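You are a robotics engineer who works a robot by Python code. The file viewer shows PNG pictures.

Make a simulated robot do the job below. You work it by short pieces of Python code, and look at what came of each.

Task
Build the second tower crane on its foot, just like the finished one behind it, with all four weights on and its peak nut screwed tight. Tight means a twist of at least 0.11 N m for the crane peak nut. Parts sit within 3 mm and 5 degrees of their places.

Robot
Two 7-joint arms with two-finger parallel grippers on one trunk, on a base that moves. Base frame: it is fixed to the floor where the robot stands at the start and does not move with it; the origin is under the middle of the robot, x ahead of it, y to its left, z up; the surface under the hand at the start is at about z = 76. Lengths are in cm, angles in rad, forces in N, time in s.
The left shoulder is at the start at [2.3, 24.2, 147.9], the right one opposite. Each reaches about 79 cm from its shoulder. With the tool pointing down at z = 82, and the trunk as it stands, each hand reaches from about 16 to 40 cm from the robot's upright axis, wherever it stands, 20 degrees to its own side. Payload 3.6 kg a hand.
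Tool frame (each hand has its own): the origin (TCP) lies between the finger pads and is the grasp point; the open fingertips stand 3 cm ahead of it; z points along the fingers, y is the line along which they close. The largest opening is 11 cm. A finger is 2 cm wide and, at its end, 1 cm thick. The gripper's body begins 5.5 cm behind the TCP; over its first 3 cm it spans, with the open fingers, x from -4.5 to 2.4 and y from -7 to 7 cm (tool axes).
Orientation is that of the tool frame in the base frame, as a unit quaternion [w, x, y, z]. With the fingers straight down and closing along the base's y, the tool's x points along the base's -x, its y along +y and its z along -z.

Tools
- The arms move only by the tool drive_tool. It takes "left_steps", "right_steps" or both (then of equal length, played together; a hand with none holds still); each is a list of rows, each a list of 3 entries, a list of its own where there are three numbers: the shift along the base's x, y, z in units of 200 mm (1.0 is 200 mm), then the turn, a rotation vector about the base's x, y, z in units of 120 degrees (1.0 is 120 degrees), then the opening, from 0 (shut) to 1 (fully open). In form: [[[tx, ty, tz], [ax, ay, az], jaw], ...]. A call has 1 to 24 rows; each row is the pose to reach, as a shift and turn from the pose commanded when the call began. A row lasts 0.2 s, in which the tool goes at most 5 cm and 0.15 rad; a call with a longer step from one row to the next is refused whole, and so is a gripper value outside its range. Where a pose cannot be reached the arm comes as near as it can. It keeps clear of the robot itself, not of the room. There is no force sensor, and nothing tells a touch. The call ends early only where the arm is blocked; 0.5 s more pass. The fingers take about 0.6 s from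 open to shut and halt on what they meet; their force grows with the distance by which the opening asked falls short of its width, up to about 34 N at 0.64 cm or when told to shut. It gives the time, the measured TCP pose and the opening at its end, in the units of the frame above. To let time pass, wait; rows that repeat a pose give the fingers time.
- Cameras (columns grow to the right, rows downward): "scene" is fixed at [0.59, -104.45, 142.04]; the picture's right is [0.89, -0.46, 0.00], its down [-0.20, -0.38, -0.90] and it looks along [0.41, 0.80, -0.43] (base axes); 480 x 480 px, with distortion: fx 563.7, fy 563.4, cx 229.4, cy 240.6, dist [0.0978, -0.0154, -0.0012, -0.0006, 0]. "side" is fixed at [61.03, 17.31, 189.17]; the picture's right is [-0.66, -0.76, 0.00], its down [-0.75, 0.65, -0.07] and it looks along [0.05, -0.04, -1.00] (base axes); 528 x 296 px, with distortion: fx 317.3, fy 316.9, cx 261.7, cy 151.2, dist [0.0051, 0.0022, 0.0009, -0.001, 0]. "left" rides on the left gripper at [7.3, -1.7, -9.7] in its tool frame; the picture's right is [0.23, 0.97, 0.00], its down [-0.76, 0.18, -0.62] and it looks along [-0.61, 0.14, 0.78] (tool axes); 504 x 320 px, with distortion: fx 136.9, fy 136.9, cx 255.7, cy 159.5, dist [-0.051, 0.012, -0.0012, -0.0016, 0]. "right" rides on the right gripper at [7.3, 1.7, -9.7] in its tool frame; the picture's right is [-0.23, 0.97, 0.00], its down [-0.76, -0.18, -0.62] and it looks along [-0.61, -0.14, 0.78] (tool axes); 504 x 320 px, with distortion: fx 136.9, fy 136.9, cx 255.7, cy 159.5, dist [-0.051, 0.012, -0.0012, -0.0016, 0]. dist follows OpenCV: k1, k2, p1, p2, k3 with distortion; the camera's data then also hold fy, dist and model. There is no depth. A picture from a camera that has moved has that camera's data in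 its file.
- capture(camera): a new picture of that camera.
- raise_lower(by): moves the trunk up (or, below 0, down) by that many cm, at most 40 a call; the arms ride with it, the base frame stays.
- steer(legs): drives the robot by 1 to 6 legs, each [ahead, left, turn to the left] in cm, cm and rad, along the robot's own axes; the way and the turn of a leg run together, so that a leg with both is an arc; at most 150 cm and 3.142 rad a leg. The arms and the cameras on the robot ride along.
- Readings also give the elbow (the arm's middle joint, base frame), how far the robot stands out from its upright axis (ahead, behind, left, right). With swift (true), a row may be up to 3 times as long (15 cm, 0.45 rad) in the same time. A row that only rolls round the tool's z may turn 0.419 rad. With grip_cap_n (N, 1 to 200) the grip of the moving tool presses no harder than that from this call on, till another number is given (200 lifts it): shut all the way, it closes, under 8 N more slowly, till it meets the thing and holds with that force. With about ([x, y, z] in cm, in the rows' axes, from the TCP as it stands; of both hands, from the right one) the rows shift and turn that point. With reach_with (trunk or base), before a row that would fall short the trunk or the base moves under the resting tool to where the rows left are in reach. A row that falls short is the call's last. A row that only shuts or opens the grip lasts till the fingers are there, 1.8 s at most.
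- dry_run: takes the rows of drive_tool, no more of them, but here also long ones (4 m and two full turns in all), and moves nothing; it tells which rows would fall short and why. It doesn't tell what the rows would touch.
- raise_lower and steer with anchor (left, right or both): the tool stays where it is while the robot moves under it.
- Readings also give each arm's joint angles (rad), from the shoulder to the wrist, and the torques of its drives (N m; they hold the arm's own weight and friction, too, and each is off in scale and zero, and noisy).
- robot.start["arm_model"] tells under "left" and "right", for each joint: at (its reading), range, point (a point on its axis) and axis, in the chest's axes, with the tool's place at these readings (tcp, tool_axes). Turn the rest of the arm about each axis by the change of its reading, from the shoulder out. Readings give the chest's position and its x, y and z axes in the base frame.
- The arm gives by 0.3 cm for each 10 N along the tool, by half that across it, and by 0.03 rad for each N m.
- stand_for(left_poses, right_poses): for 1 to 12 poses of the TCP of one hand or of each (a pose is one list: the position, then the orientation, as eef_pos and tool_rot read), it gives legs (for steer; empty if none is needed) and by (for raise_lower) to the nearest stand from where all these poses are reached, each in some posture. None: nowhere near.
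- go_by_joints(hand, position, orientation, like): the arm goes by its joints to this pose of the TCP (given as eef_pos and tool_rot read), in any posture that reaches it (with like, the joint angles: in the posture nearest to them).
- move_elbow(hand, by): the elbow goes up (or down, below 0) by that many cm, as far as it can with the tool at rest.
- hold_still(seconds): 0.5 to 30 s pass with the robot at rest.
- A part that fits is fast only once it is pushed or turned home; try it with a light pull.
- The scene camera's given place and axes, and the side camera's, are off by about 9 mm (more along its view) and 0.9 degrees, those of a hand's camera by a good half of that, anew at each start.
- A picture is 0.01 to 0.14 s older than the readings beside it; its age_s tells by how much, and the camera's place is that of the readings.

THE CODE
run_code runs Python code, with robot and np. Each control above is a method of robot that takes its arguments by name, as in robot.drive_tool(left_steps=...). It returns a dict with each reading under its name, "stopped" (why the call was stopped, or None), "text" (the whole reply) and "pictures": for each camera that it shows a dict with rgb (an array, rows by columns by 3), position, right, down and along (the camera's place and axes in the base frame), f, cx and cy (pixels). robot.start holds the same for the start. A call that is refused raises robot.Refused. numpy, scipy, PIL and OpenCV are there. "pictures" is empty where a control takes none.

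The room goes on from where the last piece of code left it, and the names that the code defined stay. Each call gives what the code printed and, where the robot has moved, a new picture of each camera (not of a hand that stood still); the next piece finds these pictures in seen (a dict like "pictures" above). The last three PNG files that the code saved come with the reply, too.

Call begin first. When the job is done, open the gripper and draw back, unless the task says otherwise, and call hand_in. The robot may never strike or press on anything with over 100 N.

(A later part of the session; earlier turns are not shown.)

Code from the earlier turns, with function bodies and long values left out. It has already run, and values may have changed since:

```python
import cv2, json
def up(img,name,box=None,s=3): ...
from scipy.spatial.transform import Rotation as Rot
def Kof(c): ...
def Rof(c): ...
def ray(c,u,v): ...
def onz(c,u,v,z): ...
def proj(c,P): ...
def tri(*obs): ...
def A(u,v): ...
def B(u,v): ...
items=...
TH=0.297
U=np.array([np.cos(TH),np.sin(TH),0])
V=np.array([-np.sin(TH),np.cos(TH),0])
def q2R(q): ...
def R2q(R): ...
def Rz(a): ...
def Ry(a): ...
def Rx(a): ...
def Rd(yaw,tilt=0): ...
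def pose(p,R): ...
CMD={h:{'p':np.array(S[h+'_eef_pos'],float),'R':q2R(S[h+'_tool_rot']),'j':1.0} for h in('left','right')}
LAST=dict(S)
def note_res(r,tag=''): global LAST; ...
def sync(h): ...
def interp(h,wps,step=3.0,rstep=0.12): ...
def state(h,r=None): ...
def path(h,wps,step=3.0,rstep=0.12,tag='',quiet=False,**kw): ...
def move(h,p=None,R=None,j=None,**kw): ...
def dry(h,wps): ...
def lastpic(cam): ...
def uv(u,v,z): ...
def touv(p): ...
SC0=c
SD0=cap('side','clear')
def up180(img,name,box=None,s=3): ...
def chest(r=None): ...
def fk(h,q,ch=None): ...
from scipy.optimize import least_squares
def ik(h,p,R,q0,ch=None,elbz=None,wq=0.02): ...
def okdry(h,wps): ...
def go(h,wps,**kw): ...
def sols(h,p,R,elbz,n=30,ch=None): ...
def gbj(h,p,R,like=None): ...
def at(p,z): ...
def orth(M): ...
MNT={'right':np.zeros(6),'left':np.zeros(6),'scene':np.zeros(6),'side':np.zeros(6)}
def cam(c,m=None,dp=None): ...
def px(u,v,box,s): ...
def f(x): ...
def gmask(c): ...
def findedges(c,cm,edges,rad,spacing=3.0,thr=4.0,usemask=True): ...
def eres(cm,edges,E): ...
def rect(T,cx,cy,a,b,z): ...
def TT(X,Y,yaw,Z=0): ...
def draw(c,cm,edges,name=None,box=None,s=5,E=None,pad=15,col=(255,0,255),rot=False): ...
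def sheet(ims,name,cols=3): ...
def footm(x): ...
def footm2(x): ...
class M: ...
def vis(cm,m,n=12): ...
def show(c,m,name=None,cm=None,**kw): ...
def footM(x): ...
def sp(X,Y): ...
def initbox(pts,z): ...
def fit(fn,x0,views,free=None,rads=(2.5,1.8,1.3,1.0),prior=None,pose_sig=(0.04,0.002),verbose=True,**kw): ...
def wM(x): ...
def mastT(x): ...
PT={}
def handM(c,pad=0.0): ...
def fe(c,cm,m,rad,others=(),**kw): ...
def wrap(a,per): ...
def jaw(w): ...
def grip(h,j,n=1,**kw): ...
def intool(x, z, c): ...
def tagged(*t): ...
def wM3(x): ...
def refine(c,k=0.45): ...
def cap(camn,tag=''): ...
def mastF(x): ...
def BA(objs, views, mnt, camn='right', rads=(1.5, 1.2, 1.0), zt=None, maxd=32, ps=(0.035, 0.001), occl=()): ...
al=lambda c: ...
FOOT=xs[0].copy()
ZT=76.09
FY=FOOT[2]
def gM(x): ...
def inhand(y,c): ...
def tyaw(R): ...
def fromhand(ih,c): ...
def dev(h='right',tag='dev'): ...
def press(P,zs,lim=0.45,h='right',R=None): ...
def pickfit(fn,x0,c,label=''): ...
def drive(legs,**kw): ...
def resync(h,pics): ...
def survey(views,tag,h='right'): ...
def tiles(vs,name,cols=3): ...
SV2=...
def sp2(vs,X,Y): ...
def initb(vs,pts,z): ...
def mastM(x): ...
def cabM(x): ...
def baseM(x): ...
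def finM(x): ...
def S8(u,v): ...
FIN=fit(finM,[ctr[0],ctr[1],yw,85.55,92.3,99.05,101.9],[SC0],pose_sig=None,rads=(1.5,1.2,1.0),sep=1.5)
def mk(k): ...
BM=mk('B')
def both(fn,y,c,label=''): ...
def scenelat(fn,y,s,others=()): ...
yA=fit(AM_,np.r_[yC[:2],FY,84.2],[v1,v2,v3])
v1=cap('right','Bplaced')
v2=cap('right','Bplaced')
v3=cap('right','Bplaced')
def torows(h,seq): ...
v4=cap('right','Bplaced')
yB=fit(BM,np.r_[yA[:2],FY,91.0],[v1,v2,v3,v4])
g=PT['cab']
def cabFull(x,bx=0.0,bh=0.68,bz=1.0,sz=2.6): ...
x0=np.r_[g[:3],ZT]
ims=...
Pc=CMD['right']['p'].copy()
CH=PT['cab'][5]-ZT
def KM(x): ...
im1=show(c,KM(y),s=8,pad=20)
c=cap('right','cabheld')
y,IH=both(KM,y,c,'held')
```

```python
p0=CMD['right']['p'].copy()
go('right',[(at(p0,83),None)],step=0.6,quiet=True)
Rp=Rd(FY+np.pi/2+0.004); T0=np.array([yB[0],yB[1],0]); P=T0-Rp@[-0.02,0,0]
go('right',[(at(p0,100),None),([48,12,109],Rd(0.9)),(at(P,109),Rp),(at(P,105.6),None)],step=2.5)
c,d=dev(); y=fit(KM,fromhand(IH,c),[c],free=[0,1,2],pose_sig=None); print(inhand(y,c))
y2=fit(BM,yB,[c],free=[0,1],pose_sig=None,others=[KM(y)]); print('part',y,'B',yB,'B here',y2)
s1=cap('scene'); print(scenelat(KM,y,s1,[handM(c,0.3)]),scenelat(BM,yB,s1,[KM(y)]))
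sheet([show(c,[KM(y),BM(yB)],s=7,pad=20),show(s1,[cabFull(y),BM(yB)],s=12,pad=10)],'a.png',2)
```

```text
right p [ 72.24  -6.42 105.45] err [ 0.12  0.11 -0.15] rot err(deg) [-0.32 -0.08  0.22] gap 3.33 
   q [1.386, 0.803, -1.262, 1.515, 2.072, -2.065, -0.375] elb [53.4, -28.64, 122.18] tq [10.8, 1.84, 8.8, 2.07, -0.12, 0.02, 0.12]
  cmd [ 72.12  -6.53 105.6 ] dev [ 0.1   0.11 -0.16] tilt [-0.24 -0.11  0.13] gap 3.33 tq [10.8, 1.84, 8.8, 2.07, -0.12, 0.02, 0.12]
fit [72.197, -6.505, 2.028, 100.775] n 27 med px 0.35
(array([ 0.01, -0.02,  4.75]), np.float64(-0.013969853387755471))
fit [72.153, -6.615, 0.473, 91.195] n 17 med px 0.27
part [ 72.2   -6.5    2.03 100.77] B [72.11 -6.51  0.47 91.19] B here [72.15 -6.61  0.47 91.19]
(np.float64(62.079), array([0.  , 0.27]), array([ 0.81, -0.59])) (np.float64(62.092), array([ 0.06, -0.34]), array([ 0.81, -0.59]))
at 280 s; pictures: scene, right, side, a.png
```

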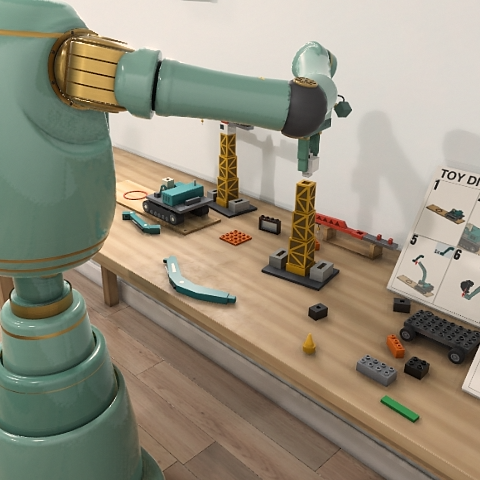

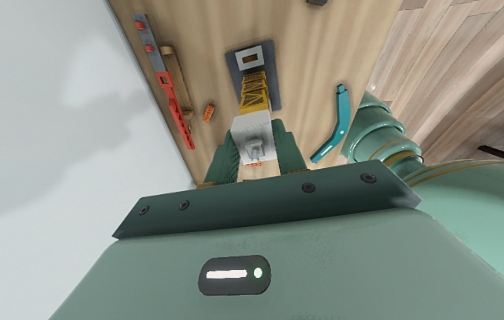

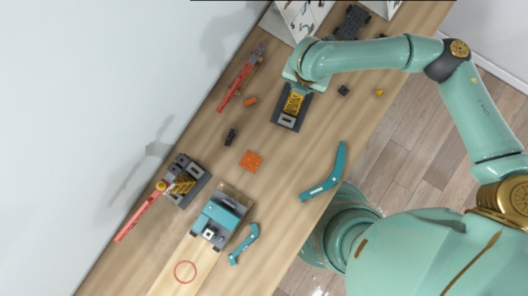

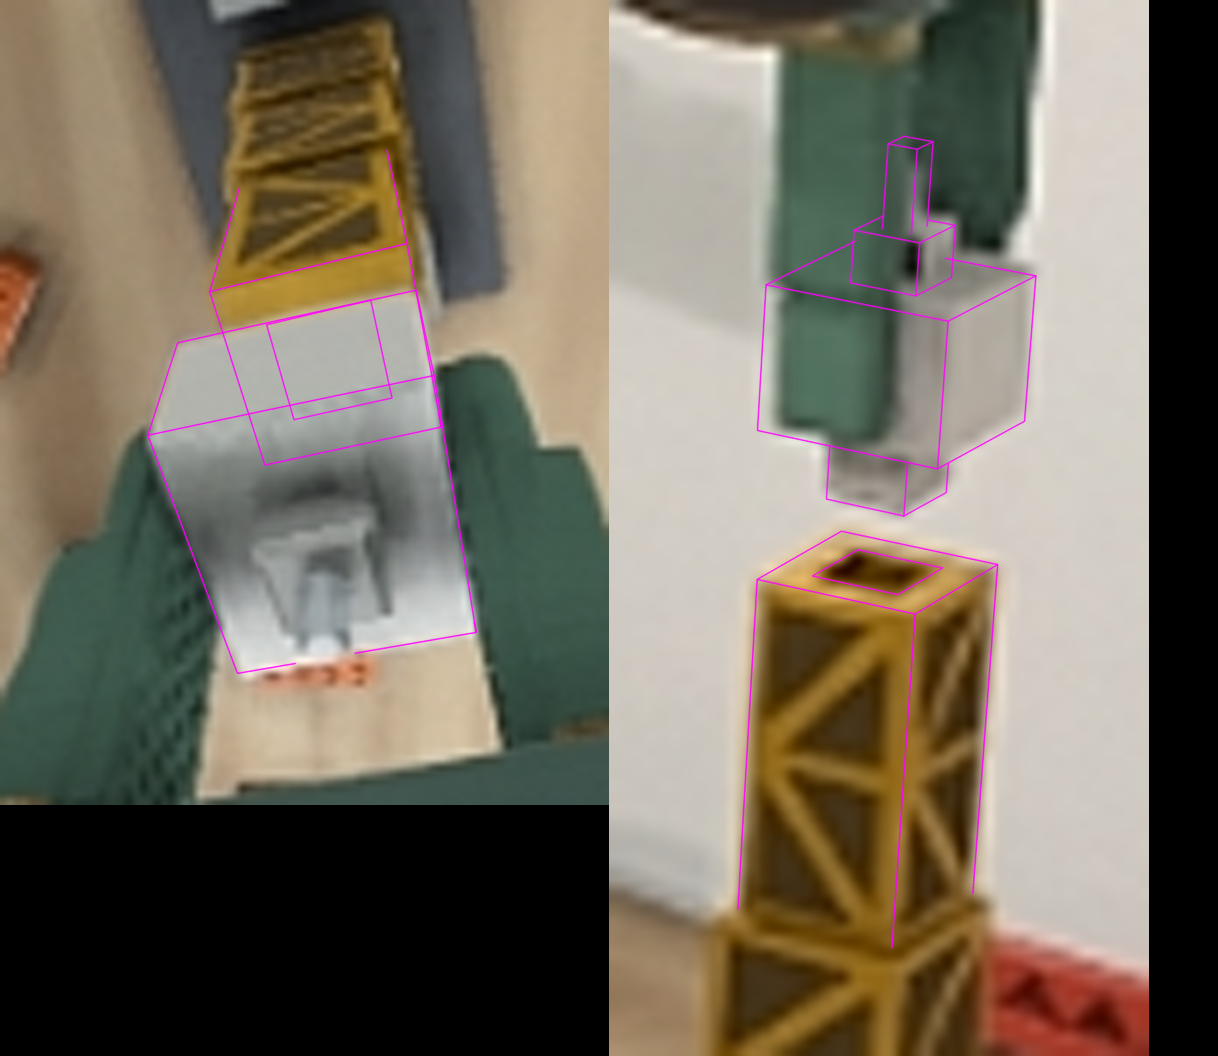

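```python
P=P+np.array([-0.06,-0.06,0])
path('right',[(at(P,104.6),None)],step=0.4,quiet=True)
c,d=press(P,[104.3,103.65],lim=0.15)
if d[2]<0.15: c,d=press(P,[103.2,102.8,102.4,102.1],lim=0.4)
```

```text
cmd [ 72.06  -6.59 104.3 ] dev [-0.01 -0.03 -0.04] tilt [-0.3  -0.07  0.08] gap 3.33 tq [10.55, 2.08, 8.81, 2.2, -0.15, 0.06, 0.12]
  cmd [ 72.06  -6.59 103.65] dev [ 0.06 -0.03 -0.01] tilt [-0.27 -0.08  0.1 ] gap 3.33 tq [10.43, 2.19, 9.0, 2.38, -0.18, 0.05, 0.07]
  cmd [ 72.06  -6.59 103.2 ] dev [-0.03  0.09 -0.1 ] tilt [-0.3  -0.09  0.16] gap 3.33 tq [10.48, 1.62, 8.85, 2.12, -0.2, 0.04, 0.08]
  cmd [ 72.06  -6.59 102.8 ] dev [ 0.04  0.01 -0.02] tilt [-0.26 -0.09  0.18] gap 3.33 tq [10.41, 1.48, 8.87, 1.93, -0.23, 0.02, 0.09]
  cmd [ 72.06  -6.59 102.4 ] dev [0.   0.11 0.05] tilt [-0.15 -0.11  0.13] gap 3.33 tq [8.66, 1.48, 6.65, 1.29, -0.32, -0.06, 0.07]
  cmd [ 72.06  -6.59 102.1 ] dev [-0.03 -0.06  0.41] tilt [-0.12 -0.27  0.02] gap 3.33 tq [7.4, 1.72, 5.04, 0.86, -0.26, -0.02, 0.06]
held up
at 286 s; pictures: scene, right, side
```

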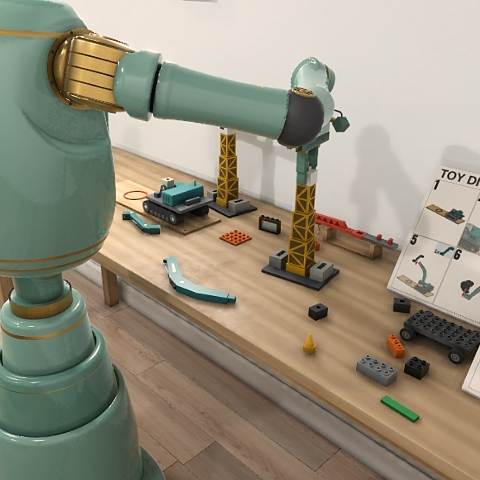

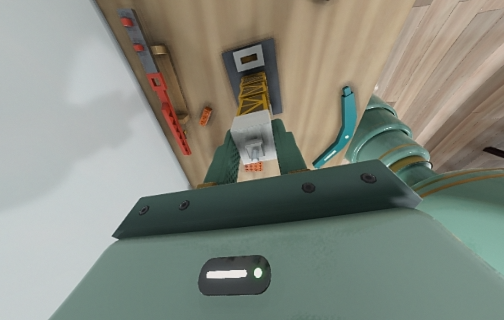

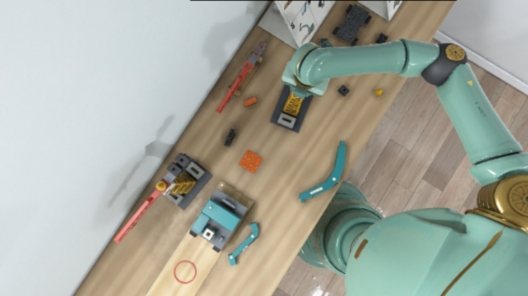

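```python
c,d=press(P,[101.6],lim=1.1)
path('right',[(at(P,102.4),None)],step=0.2,quiet=True); s0=cap('scene')
path('right',[(at(P,102.95),None)],step=0.1,quiet=True); c1,d=dev(); s1=cap('scene')
sheet([cv2.resize(k['rgb'][145:235,280:335],None,fx=9,fy=9,interpolation=cv2.INTER_CUBIC) for k in(s0,s1)],'b.png',2)
c,d=press(P,[102.4,102.0],lim=1.1)
path('right',[(at(P,102.47),None)],step=0.2,quiet=True)
grip('right',jaw(7))
go('right',[(at(P,108.5),None,None)],step=1.5,quiet=True); v1=cap('right','Kplaced')
go('right',[(None,Rd(FY+3.0),1.0)],rstep=0.14,quiet=True); v2=cap('right','Kplaced')
go('right',[(None,Rd(FY+1.0),1.0)],rstep=0.14,quiet=True); v3=cap('right','Kplaced')
go('right',[(None,Rd(FY-0.3),1.0)],rstep=0.14); v4=cap('right','Kplaced')
yK=fit(KM,np.r_[yB[:2],FY+np.pi/2,97.8],[v1,v2,v3,v4]); print('top',yK[3]+CH)
sheet([show(v,[KM(yK)],s=8,pad=14) for v in(v1,v2,v3,v4)],'k.png',4)
```

```text
cmd [ 72.06  -6.59 101.6 ] dev [ 0.   -0.07  0.9 ] tilt [-0.06 -0.22  0.02] gap 3.33 tq [4.05, 1.35, 0.9, 0.47, -0.45, 0.04, 0.11]
  cmd [ 72.06  -6.59 102.95] dev [ 0.09 -0.02 -0.01] tilt [-0.1  -0.01  0.06] gap 3.33 tq [10.79, 1.25, 8.69, 1.74, -0.14, -0.01, 0.11]
  cmd [ 72.06  -6.59 102.4 ] dev [-0.09  0.11  0.16] tilt [-0.05 -0.1   0.1 ] gap 3.33 tq [9.34, 2.48, 7.66, 1.97, -0.24, -0.03, 0.09]
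  cmd [ 72.06  -6.59 102.  ] dev [-0.1   0.13  0.5 ] tilt [ 0.06 -0.2   0.  ] gap 3.33 tq [6.44, 1.44, 4.05, 0.55, -0.25, 0.03, 0.07]
right p [ 71.95  -6.61 102.32] err [-0.11 -0.02 -0.15] rot err(deg) [-0.1   0.06 -0.03] gap 7.0 
   q [1.314, 0.799, -1.251, 1.504, 1.99, -1.993, -0.428] elb [52.76, -28.25, 120.61] tq [10.68, 1.45, 8.57, 1.88, -0.11, -0.02, 0.05]
right p [ 72.09  -6.55 108.51] err [0.03 0.04 0.01] rot err(deg) [-0.35  0.09  0.09] gap 10.98 
   q [1.66, 0.829, -1.581, 1.52, 2.19, -1.913, 1.44] elb [53.59, -29.08, 127.57] tq [10.81, -0.7, 8.96, -0.11, -0.09, -0.04, 0.06]
fit [72.034, -6.532, 2.043, 98.036] n 122 med px 0.20
top 102.21322462876778
at 303 s; pictures: scene, right, side, b.png
```

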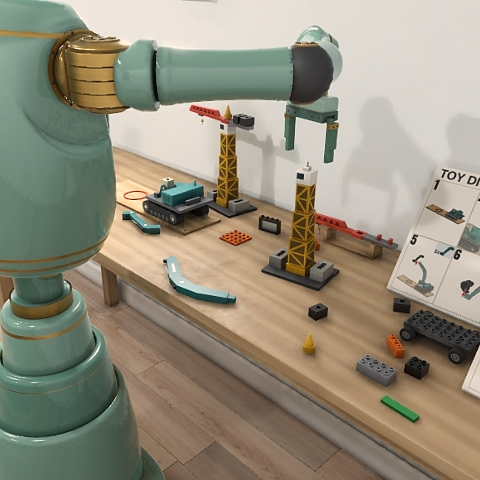

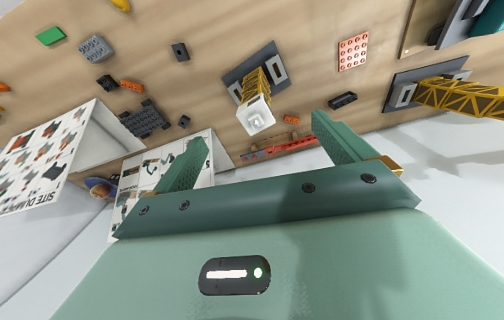

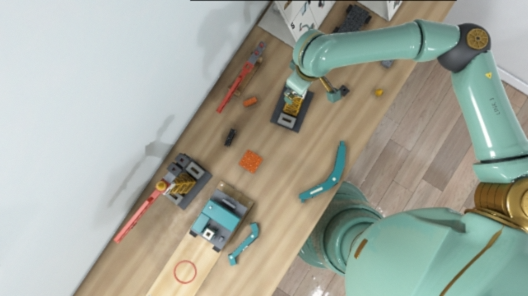

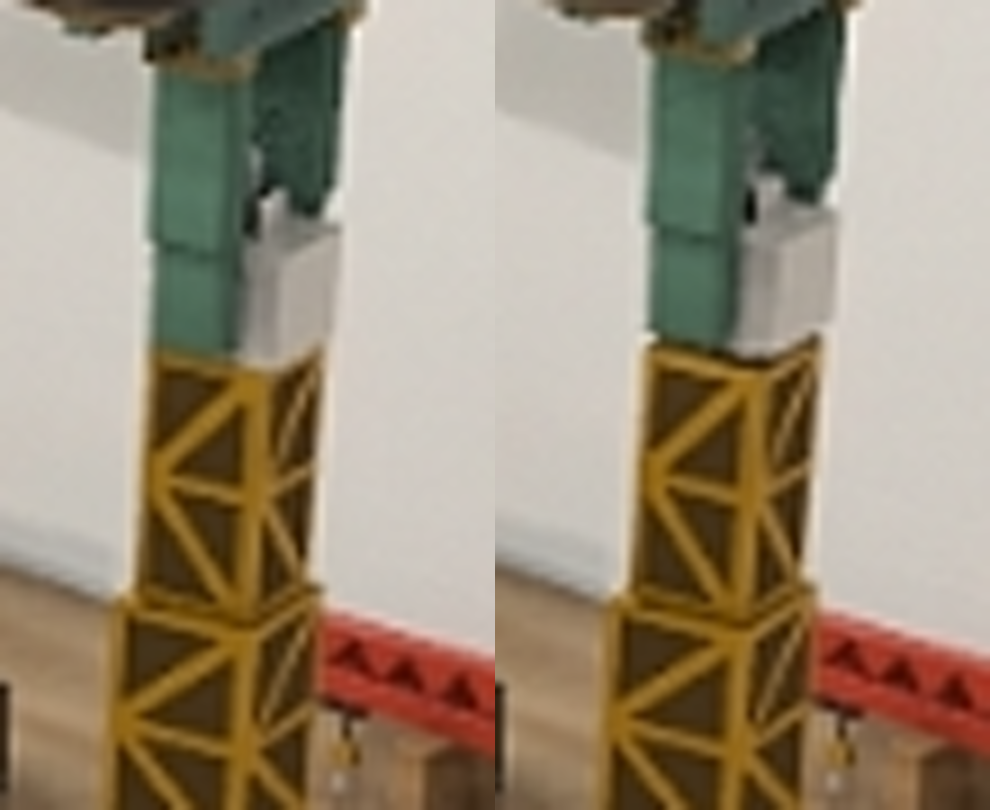

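```python
s1=cap('scene','tower'); cs=cam(s1)
NEW=fit(finM,[72.1,-6.47,FY,85.55,92.3,99.05,101.9],[s1],free=[0,1,3,4,5,6],pose_sig=None,rads=(1.5,1.2,1.0),sep=1.5)
sheet([show(SC0,finM(FIN),box=(200,100,260,220),s=9),show(s1,finM(NEW),box=(260,150,345,295),s=9)],'t.png',2)
def onv(c,u_,v_,vv):
    o,d=ray(c,u_,v_); return o+d*(vv-o@V)/(d@V)
print('board top',touv(onv(cs,438,166,-46.4)),'foot',touv(onz(cs,387,289,ZT)))
rx,ry=LAST['robot x, y, heading'][:2]
for uvp in [(115,200),(108,245),(75,278),(72,295),(85,315),(97,335),(101,370),(117,385),(125,420),(140,455)]:
    o,d=ray(cs,*uvp); t=-((o[:2]-[rx,ry])@d[:2])/(d[:2]@d[:2]); p=o+t*d; print(uvp,p[2].round(1),np.hypot(p[0]-rx,p[1]-ry).round(1))
# side camera calibration and jib points
cs0=cam(SC0)
pairs=[([*PT['A'][:2],84.18],B(1042,467)[1:]),([*PT['B'][:2],84.18],B(964,398)[1:]),([*PT['C'][:2],84.18],B(691,859)[1:]),([*PT['g1'][:2],78.7],B(934,309)[1:]),([*PT['g2'][:2],78.7],B(1013,247)[1:]),([*FOOT[:2],78.79],B(770,425)[1:]),([*PT['b2'][:2],78.1],B(897,171)[1:]),([*PT['cab'][:2],80.3],B(802,884)[1:]),([FIN[0],FIN[1],107],B(243,744)[1:])]
s=least_squares(lambda m:np.r_[np.concatenate([proj(cam(SD0,m),p)[0]-w for p,w in pairs]),m[:3]/1*.4,m[3:]/.015*.4],np.zeros(6)); MNT['side']=s.x; print(s.x,np.abs(s.fun).max())
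for k in('jib hole','jibtip','peg1','peg2','nut tip'):
    a_,b_=items[k]; p,e=tri((cs0,*A(*a_)[1:]),(cam(SD0),*B(*b_)[1:])); print(k,p,touv(p),np.round(e,2))
up(SC0['rgb'],'j.png',(290,195,410,270),12)
```

```text
fit [72.12, -6.437, 0.465, 85.198, 91.974, 98.855, 102.292] n 137 med px 0.24
board top [ 90.42 -46.4  101.97] foot [ 74.87 -46.47  76.09]
(115, 200) 99.7 16.9
(108, 245) 89.5 14.6
(75, 278) 82.2 7.0
(72, 295) 78.1 6.0
(85, 315) 72.6 8.1
(97, 335) 66.9 10.2
(101, 370) 57.0 10.2
(117, 385) 52.1 13.6
(125, 420) 41.2 14.7
(140, 455) 29.4 17.7
[ 1.34  0.89  0.47 -0.01  0.01 -0.  ] 1.2061447411333575
jib hole [92.6  -3.26 81.07] [ 87.6  -30.22  81.07] [0.06 0.06]
jibtip [87.34 14.75 80.69] [ 87.83 -11.46  80.69] [0.14 0.14]
peg1 [94.13 -8.64 82.16] [ 87.48 -35.81  82.16] [0.03 0.03]
peg2 [ 95.06 -11.65  82.19] [ 87.49 -38.96  82.19] [0.04 0.04]
nut tip [ 55.84 -32.7   79.48] [ 43.83 -47.61  79.48] [0.16 0.16]
at 303 s; pictures: t.png, j.png
```

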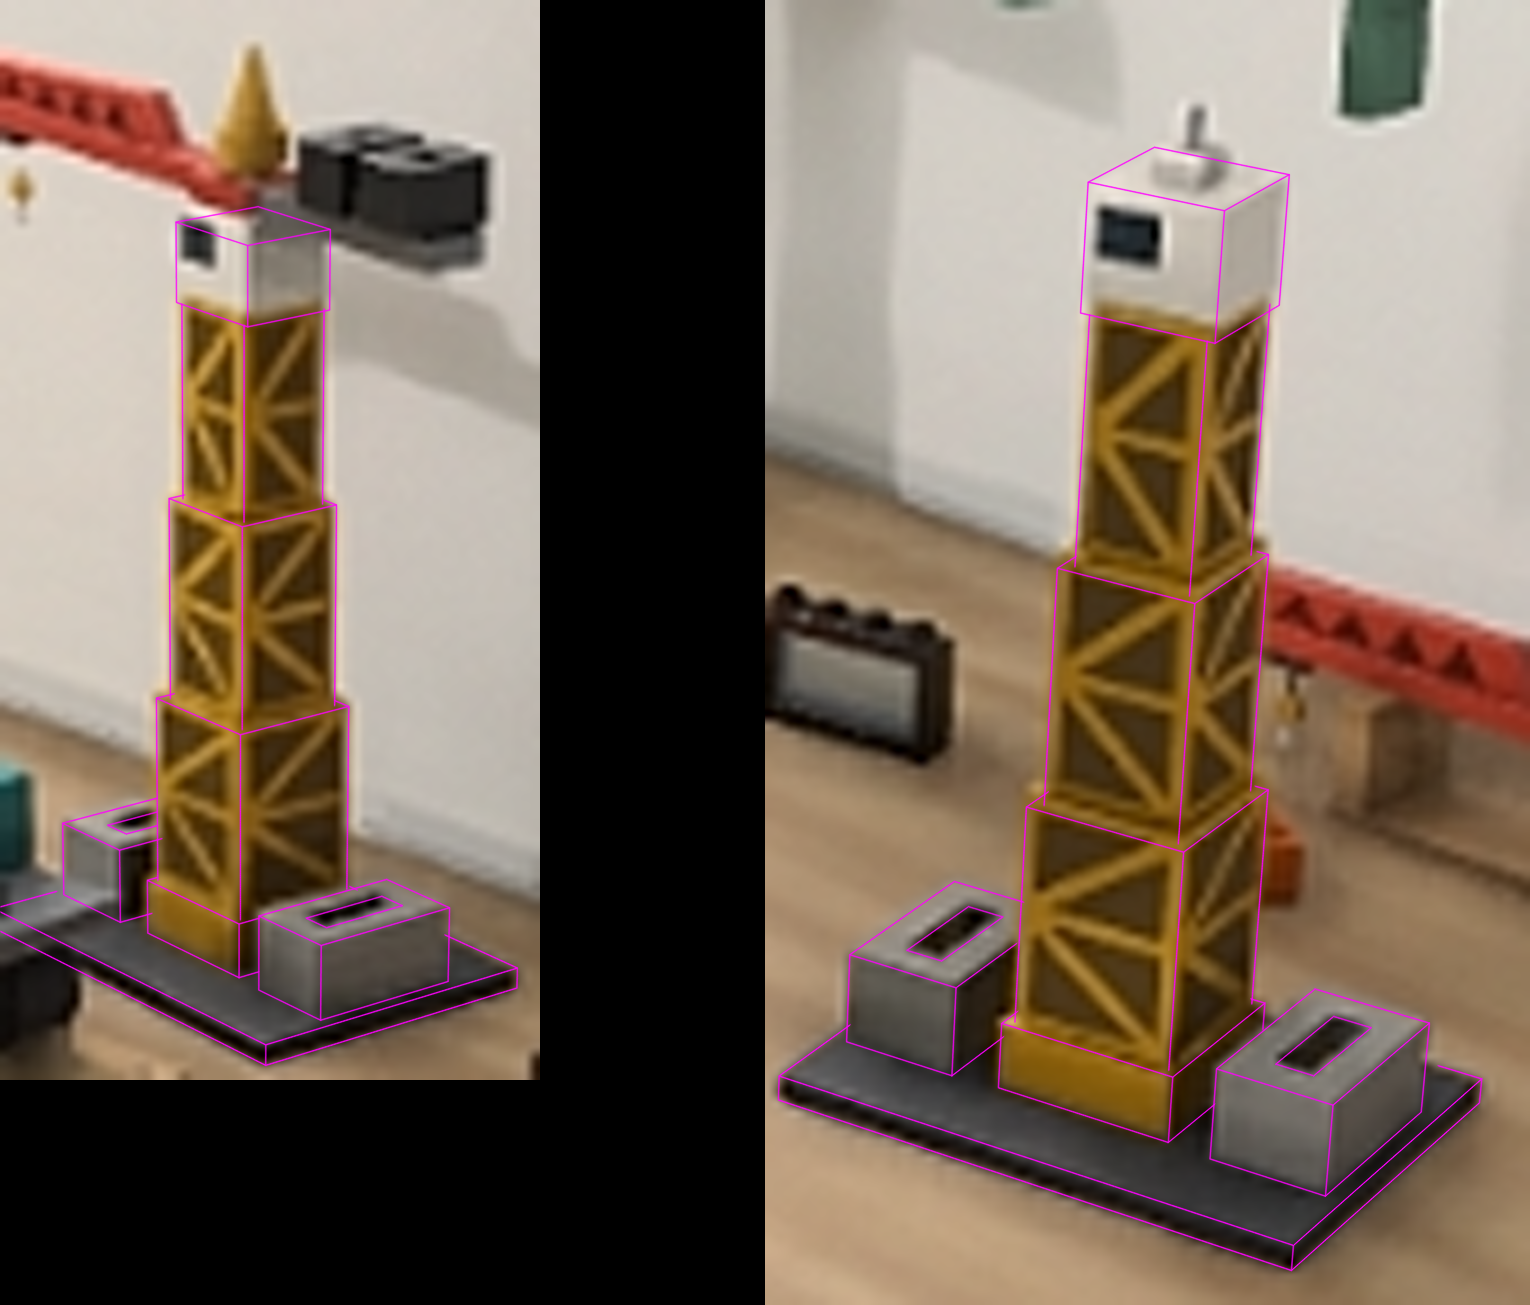

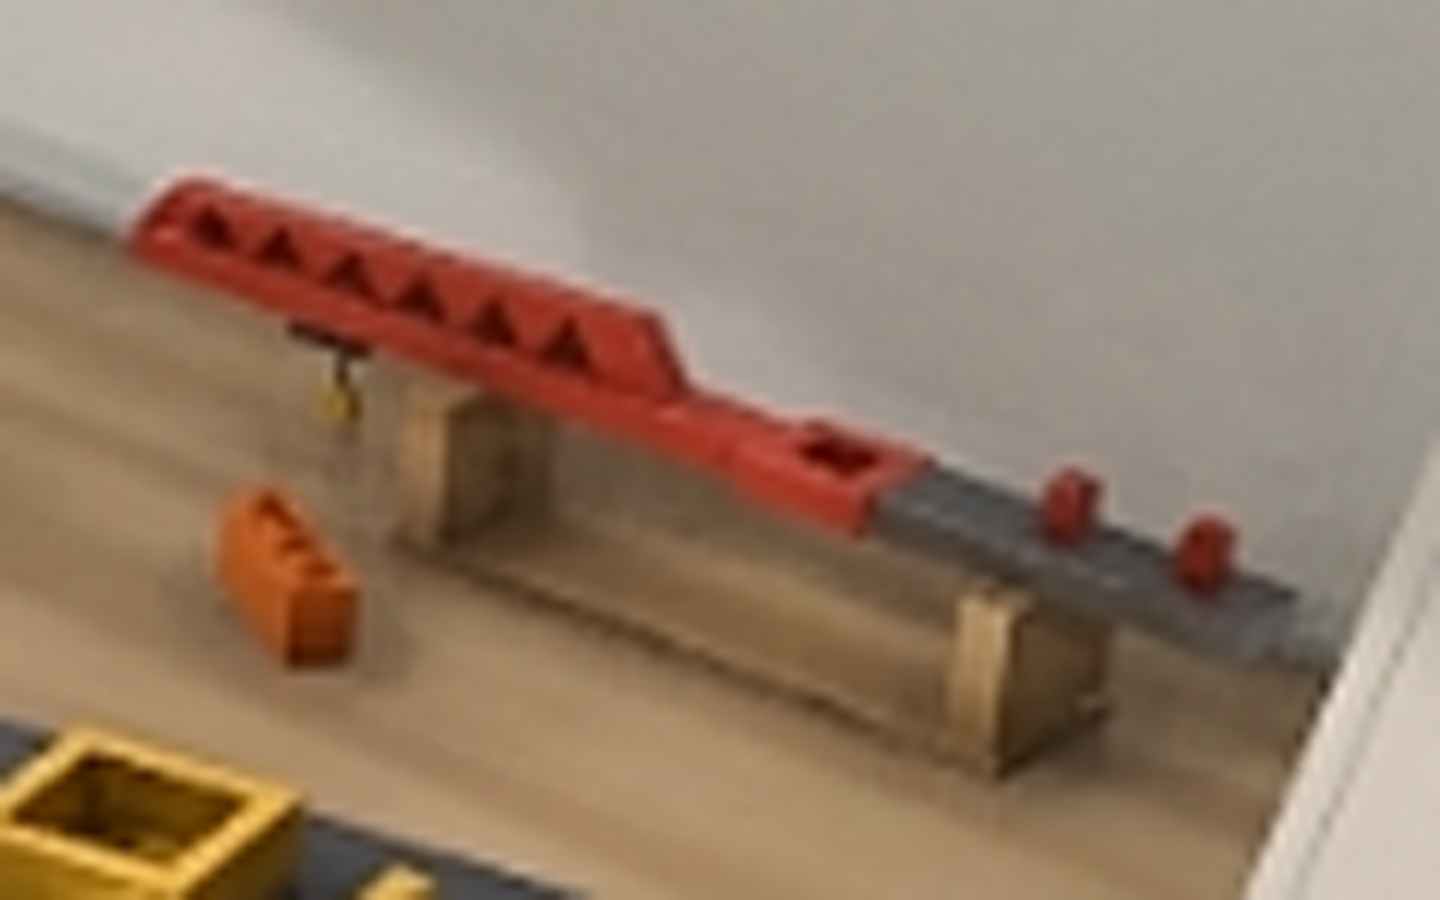

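```python
for uvp in [(700,1180),(1130,490),(1355,100),(0,1020),(670,50)]: print(touv(onz(cam(SD0),*B(*uvp)[1:],ZT)))
def segpts(a,b,n): return np.array(a,float)+np.linspace(0,1,n)[:,None]*(np.array(b,float)-np.array(a,float))
OB={'tower':(segpts([72.05,-6.5,78],[72.05,-6.5,102],13),2.8),'fin':(np.r_[segpts([76.5,39.8,78],[76.5,39.8,106],14),segpts([78.3,30,104],[73.3,58,104],15)],3.0),
'board':(np.array([uv(74.9+15.5*t,-46.4-w,76+26*t) for t in np.linspace(0,1,10) for w in np.linspace(0,36,10)]),0.5),
'board2':(np.array([uv(53.5+15.5*t,-73.5-w,76+26*t) for t in np.linspace(0,1,10) for w in np.linspace(0,36,8)]),0.5)}
def armpts(h,q,ch):
    p,R,pts,_=fk(h,q,ch)
    return [('upper',segpts(pts[1],pts[3],10),6.5),('fore',segpts(pts[3],pts[5],12),5.5),('wrist',segpts(pts[5],p-R[:,2]*11,5),6.0)]
def clear(h,q,ch=None,detail=False):
    ch=ch or chest(); out={}
    for nm,P_,r in armpts(h,q,ch):
        for k,(Q,r2) in OB.items(): out[(nm,k)]=np.linalg.norm(P_[:,None]-Q[None],axis=2).min()-r-r2
        out[(nm,'wall')]=100-(P_@U).max()-r
    k=min(out,key=out.get); return (round(out[k],1),k) if not detail else {k:round(v,1) for k,v in out.items() if v<12}
pc,Rc=chest(); rp=LAST['robot x, y, heading']; CH_OFF=Rz(-rp[2])@(pc-[rp[0],rp[1],0]); CH_R=Rz(-rp[2])@Rc; print(CH_OFF)
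def stand(u_,v_,hd,dz=0): return uv(u_,v_,0)+Rz(TH+hd)@CH_OFF+[0,0,dz],Rz(TH+hd)@CH_R
JP=uv(87.6,-26.3,82.3)
qR=np.array([1.44,.37,-2.05,1.22,1.88,-1.15,-0.5]); 
print(sols('left',uv(55,15,90),Rd(TH),122,12))
for hd in(0.7,1.0,1.3):
    for v_ in(-10,0,10):
        ch=stand(23,v_,hd); q,e,el=ik('right',JP,Rd(TH+np.pi/2),qR,ch,elbz=125); print('R',hd,v_,round(e,2),q,touv(el),clear('right',q,ch))
```

```text
[37.72 32.32 76.09]
[ 36.39 -39.85  76.09]
[ 37.07 -82.35  76.09]
[96.81 52.56 76.09]
[ 93.34 -52.73  76.09]
[  2.72   0.04 127.54]
[(array([ 1.5 ,  0.54, -1.99,  1.83, -2.22,  1.33, -2.13]), array([ 33.76,  51.9 , 122.  ])), (array([ 1.5 ,  0.54, -1.99,  1.83,  1.67, -1.33,  1.76]), array([ 33.76,  51.9 , 122.  ]))]
R 0.7 -10 0.01 [ 1.6   1.05 -2.56  1.23  2.23 -0.71 -0.75] [ 71.85 -34.78 124.07] (np.float64(6.4), ('wrist', 'wall'))
R 0.7 0 0.01 [ 1.55  1.22 -2.56  1.15  2.36 -0.72 -1.06] [ 69.75 -29.78 123.84] (np.float64(6.4), ('wrist', 'wall'))
R 0.7 10 0.03 [ 1.4   1.29 -2.56  0.92  2.76 -0.77 -1.51] [ 68.33 -21.89 122.5 ] (np.float64(6.4), ('wrist', 'wall'))
R 1.0 -10 0.0 [ 1.34  1.57 -2.27  1.39  2.02 -0.68 -0.72] [ 72.99 -34.49 124.91] (np.float64(6.4), ('wrist', 'wall'))
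R 1.0 0 0.0 [ 1.48  1.66 -2.56  1.24  2.38 -0.62 -1.22] [ 71.31 -27.18 125.21] (np.float64(6.4), ('wrist', 'wall'))
R 1.0 10 1.86 [ 1.24  1.67 -2.56  1.1   2.85 -0.57 -1.69] [ 70.93 -17.76 125.74] (np.float64(7.2), ('wrist', 'wall'))
R 1.3 -10 0.01 [ 1.29  1.83 -2.56  1.38  2.54 -0.42 -1.28] [ 75.15 -26.65 127.43] (np.float64(6.4), ('wrist', 'wall'))
R 1.3 0 0.01 [-1.14  1.53 -0.76  1.14  0.65  0.67  0.36] [ 76.85 -12.43 124.34] (np.float64(6.4), ('wrist', 'wall'))
R 1.3 10 0.13 [-1.14  1.12 -0.35  0.65 -0.19  0.9   0.61] [ 70.75 -11.52 119.89] (np.float64(6.5), ('wrist', 'wall'))
at 303 s; pictures: none, as the robot has not moved
```

```python
ch=stand(22,-4,0.75); q,e,el=ik('right',JP,Rd(TH+np.pi/2),qR,ch,elbz=125); print(e,q,touv(el),clear('right',q,ch,True))
go('right',[([72,-6.5,112],None),(uv(70,-27,114),Rd(TH+np.pi/2))],step=2)
def drive_to(u_,v_,hd,**kw):
    x_,y_,h_=LAST['robot x, y, heading']; d=Rz(-h_)@(uv(u_,v_,0)-[x_,y_,0]); return drive([[d[0],d[1],0],[0,0,TH+hd-h_]],**kw)
r=drive_to(22,-4,0.75,anchor='right'); print(r['text'])
```

```text
0.008202882780013932 [ 1.56  1.22 -2.56  1.17  2.33 -0.71 -0.97] [ 70.25 -31.28 123.95] {('fore', 'tower'): np.float64(7.7), ('fore', 'wall'): np.float64(6.9), ('wrist', 'tower'): np.float64(11.8), ('wrist', 'wall'): np.float64(6.4)}
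right p [ 74.77  -5.23 113.96] err [-0.07  0.1  -0.04] rot err(deg) [ 0.    0.   -0.02] gap 10.98 
   q [1.573, 0.705, -1.253, 1.335, 2.279, -2.286, -0.134] elb [54.99, -25.46, 126.3] tq [11.03, 0.78, 8.29, 1.76, -0.22, 0.1, 0.13]
[22.33, 2.69, 1.052] [22.14 -3.96  0.  ] None
time_s: 315.5
left_eef_pos: [-6.65, 53.58, 105.93]
left_tool_rot: [0.071, -0.699, 0.708, 0.068]
left_finger_gap: 10.98
left_joint angles: [-0.391, 1.021, 0.723, 2.187, -2.878, 2.321, 2.979]
left_joint torques: [3.07, 11.21, 4.05, 0.81, 0.04, 0.08, 0.12]
left_elbow: [-23.16, 28.39, 113.65]
right_eef_pos: [74.77, -5.19, 113.88]
right_tool_rot: [-0.001, 0.804, -0.594, 0.001]
right_finger_gap: 10.98
right_joint angles: [1.611, 2.122, -1.353, 2.304, 2.423, -2.094, 0.091]
right_joint torques: [-0.44, 0.59, 7.35, -0.81, -0.18, 0.08, 0.13]
right_elbow: [62.68, -31.21, 129.11]
trunk travel left (down, up): [-39.3, 37.0]
robot x, y, heading: [22.33, 2.69, 1.052]
stands out: [34.5, 32.6, 58.7, 58.9]
chest position: [23.43, 5.02, 127.91]
chest axes: [[0.4934, 0.8664, -0.0773], [-0.869, 0.4949, 0.0], [0.0383, 0.0672, 0.997]]
at 315 s; pictures: scene, right, left, side
```

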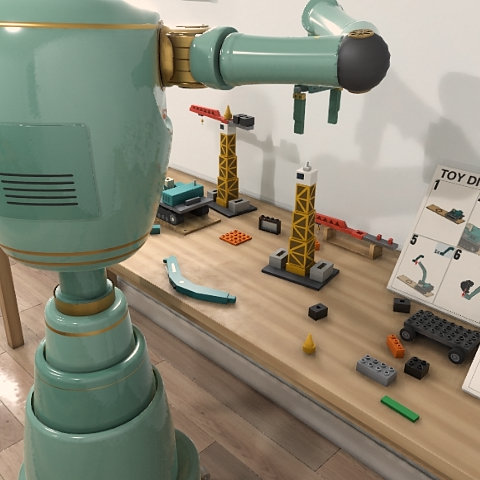

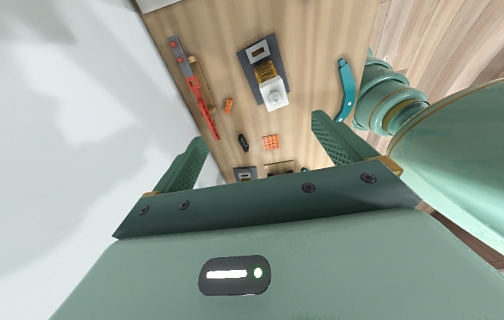

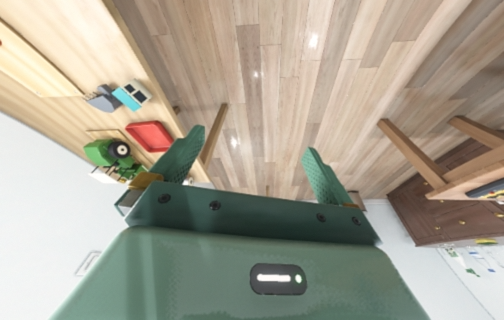

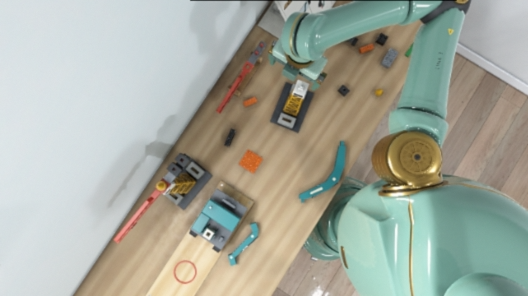

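```python
def chk(h='right'):
    print('   clear',clear(h,LAST[h+'_joint angles'],None,True),'elbow',touv(np.array(LAST[h+'_elbow'])),'q',LAST[h+'_joint angles'])
JV=[]; JY=TH+np.pi/2
go('right',[(uv(86,-26,113),Rd(JY))],step=2,quiet=True); chk(); JV.append(cap('right','jib'))
for z in(104,96):
    go('right',[(uv(87,-26,z),None)],step=2,quiet=True); chk(); JV.append(cap('right','jib'))
```

```text
clear {('fore', 'wall'): np.float64(8.6), ('wrist', 'wall'): np.float64(8.1)} elbow [ 62.43 -42.31 128.22] q [1.593, 1.71, -1.386, 1.653, 2.309, -2.103, -0.154]
   clear {('fore', 'wall'): np.float64(7.6), ('wrist', 'wall'): np.float64(7.1)} elbow [ 63.16 -41.54 127.97] q [1.477, 1.679, -1.566, 1.599, 2.093, -1.682, -0.386]
   clear {('fore', 'wall'): np.float64(7.5), ('wrist', 'tower'): np.float64(11.9), ('wrist', 'wall'): np.float64(7.0)} elbow [ 64.71 -39.86 126.65] q [1.344, 1.602, -1.691, 1.518, 1.984, -1.354, -0.524]
at 321 s; pictures: scene, right, side
```

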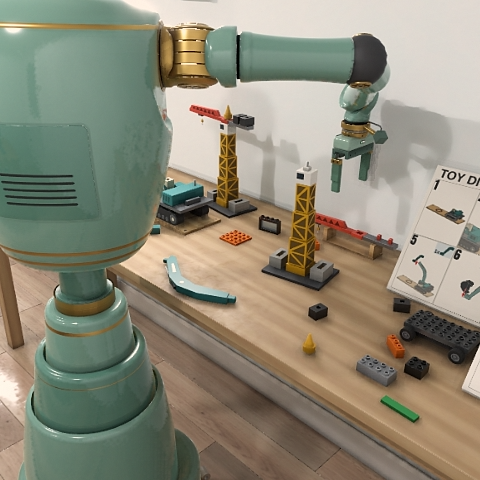

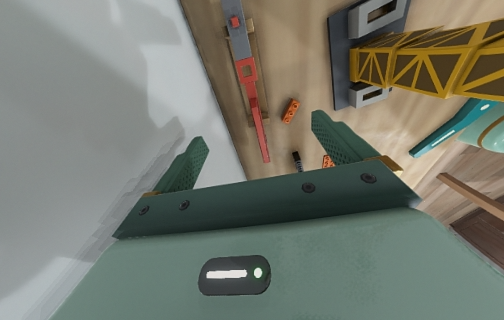

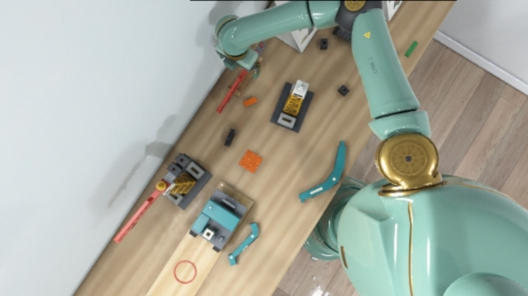

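```python
for p,a in[(uv(87.3,-26.3,88),JY),(uv(87.3,-31,88),JY),(uv(86.5,-31,88),JY-0.8),(uv(86,-31,88),JY-1.57),(uv(86.5,-29,88),JY-2.3),(uv(87,-27,89),JY-1.2)]:
    go('right',[(p,Rd(a))],step=2,rstep=0.14,quiet=True); chk(); JV.append(cap('right','jib'))
resync('right',JV)
tiles(JV[3:],'jv.png')
```

```text
clear {('fore', 'tower'): np.float64(9.1), ('fore', 'wall'): np.float64(7.3), ('wrist', 'tower'): np.float64(11.5), ('wrist', 'wall'): np.float64(6.8)} elbow [ 66.81 -36.75 124.67] q [1.248, 1.454, -1.857, 1.342, 1.977, -1.049, -0.682]
   clear {('fore', 'tower'): np.float64(9.9), ('fore', 'board'): np.float64(10.5), ('fore', 'wall'): np.float64(7.2), ('wrist', 'tower'): np.float64(11.9), ('wrist', 'board'): np.float64(9.0), ('wrist', 'wall'): np.float64(6.7)} elbow [ 65.86 -38.11 125.2 ] q [1.199, 1.506, -1.855, 1.276, 2.061, -1.012, -0.853]
   clear {('fore', 'tower'): np.float64(9.5), ('fore', 'board'): np.float64(10.8), ('fore', 'wall'): np.float64(8.0), ('wrist', 'tower'): np.float64(11.0), ('wrist', 'board'): np.float64(9.2), ('wrist', 'wall'): np.float64(7.5)} elbow [ 65.48 -38.87 125.42] q [1.171, 1.527, -1.829, 1.323, 2.026, -1.004, -0.012]
   clear {('fore', 'tower'): np.float64(9.4), ('fore', 'board'): np.float64(10.8), ('fore', 'wall'): np.float64(8.5), ('wrist', 'tower'): np.float64(10.6), ('wrist', 'board'): np.float64(9.1), ('wrist', 'wall'): np.float64(8.0)} elbow [ 65.33 -39.04 125.67] q [1.14, 1.543, -1.801, 1.347, 2.023, -0.993, 0.757]
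   clear {('fore', 'tower'): np.float64(9.1), ('fore', 'wall'): np.float64(8.0), ('wrist', 'tower'): np.float64(10.8), ('wrist', 'board'): np.float64(11.2), ('wrist', 'wall'): np.float64(7.5)} elbow [ 65.66 -38.29 125.02] q [1.131, 1.508, -1.761, 1.351, 1.995, -1.023, 1.552]
   clear {('fore', 'tower'): np.float64(9.5), ('fore', 'wall'): np.float64(7.5), ('wrist', 'tower'): np.float64(11.2), ('wrist', 'wall'): np.float64(7.0)} elbow [ 66.15 -37.77 124.95] q [1.096, 1.492, -1.663, 1.37, 1.967, -1.094, 0.525]
resync [-0.04  0.06  0.03] [-0.02  0.08 -0.  ]
at 330 s; pictures: scene, right, side, jv.png
```

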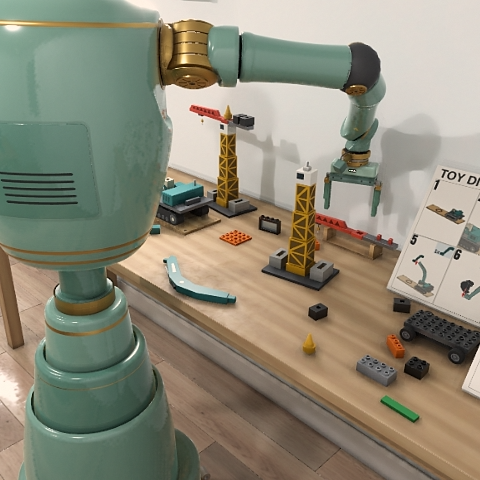

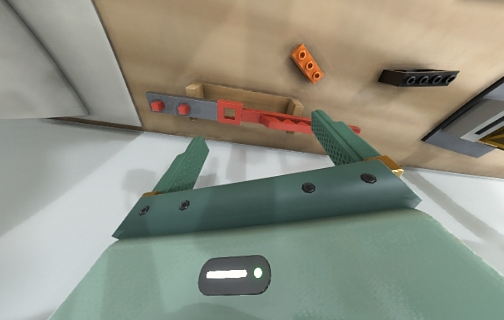

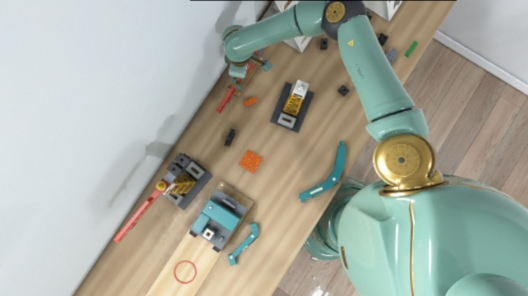

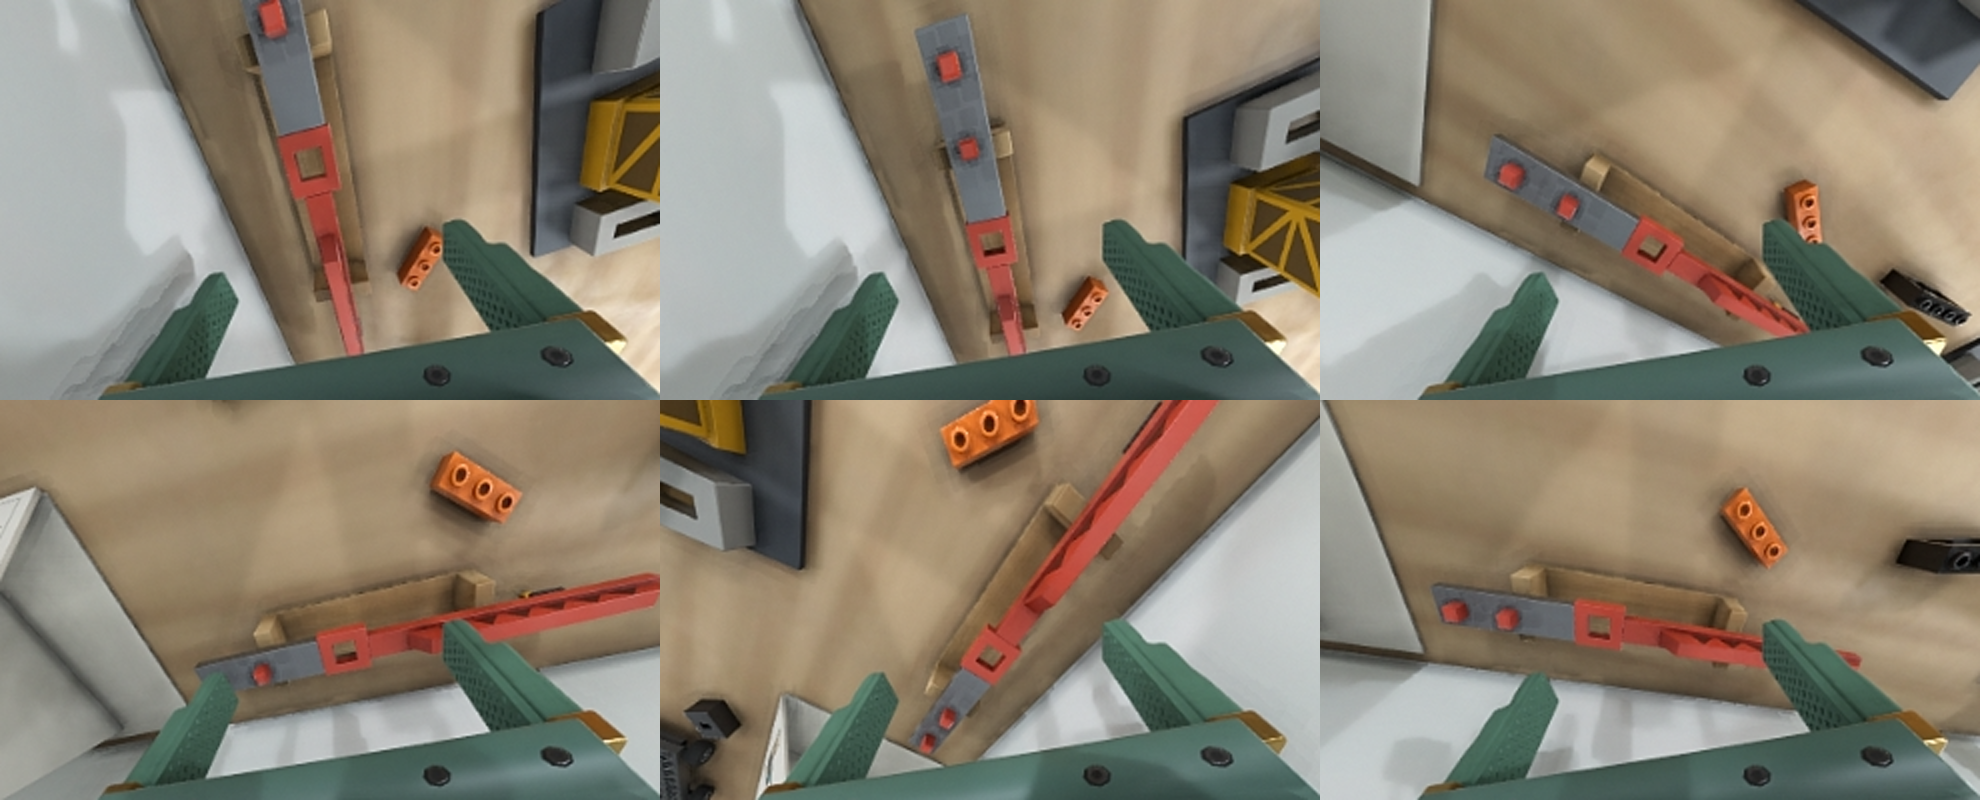

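```python
J6=JV[3:]
for z in(80.9,81.1,81.3):
    print(z,initb(J6,[(279,136),(330,125),(342,189),(293,200)],z),initb(J6,[(1575,607),(1622,609),(1623,652),(1577,646)],z))
for p in[(916,31),(968,16)]: print(touv(onz(*sp2(J6,*p),81.05)))
for p in[(306,198),(331,193)]: print(touv(onz(*sp2(J6,*p),81.05)))
def jibG(x):
    X,Y,yaw,z1,ha,hb,h,Lc,wc,zc,wb,zb,p1,p2,ph,pz,th=x; m=M(Rz(yaw),[X,Y,z1])
    m.box(0,0,ha,hb,-th,0,hole=(h,h)); m.box(-(ha+Lc)/2,0,(Lc-ha)/2,wc,-th,zc); m.box((ha+18.7)/2,0,(18.7-ha)/2,wb,-th,zb)
    for p in(p1,p2): m.box(-p,0,ph,ph,zc,pz,bottom=False)
    m.solid(11.3,0,7.3,wb+.05,zb+.01,zb+1.9)
    return m
i_=initb(J6,[(279,136),(330,125),(342,189),(293,200)],81.1)
JG=fit(jibG,[i_[0],i_[1],JY-0.01,81.1,1.45,1.35,.75,10.3,1.1,0,.75,0,5.6,8.75,.37,1.3,1.0],J6+[JV[2]])
sheet([show(v,jibG(JG),s=5,box=b) for v,b in((J6[0],(190,0,290,150)),(J6[1],(190,0,290,150)),(J6[2],(160,50,330,180)),(J6[5],(130,70,300,150)))],'jf.png',2)
```

```text
80.9 [92.42 -3.41  1.81  1.6   1.4 ] [92.63 -3.34  0.36  1.4   1.54]
81.1 [92.41 -3.45  1.81  1.58  1.39] [92.55 -3.34  0.36  1.38  1.52]
81.3 [92.4  -3.48  1.81  1.56  1.37] [92.46 -3.34  0.36  1.37  1.5 ]
[ 88.32 -40.62  81.05]
[ 86.02 -40.53  81.05]
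[ 88.13 -28.71  81.05]
[ 86.66 -28.65  81.05]
fit [91.665, -0.566, 1.844, 76.219, -9.341, 2.17, 0.75, 13.252, 1.253, 4.904, 0.75, 0.0, 8.489, 11.668, 0.413, 6.123, -3.427] n 1037 med px 0.27
at 330 s; pictures: jf.png
```

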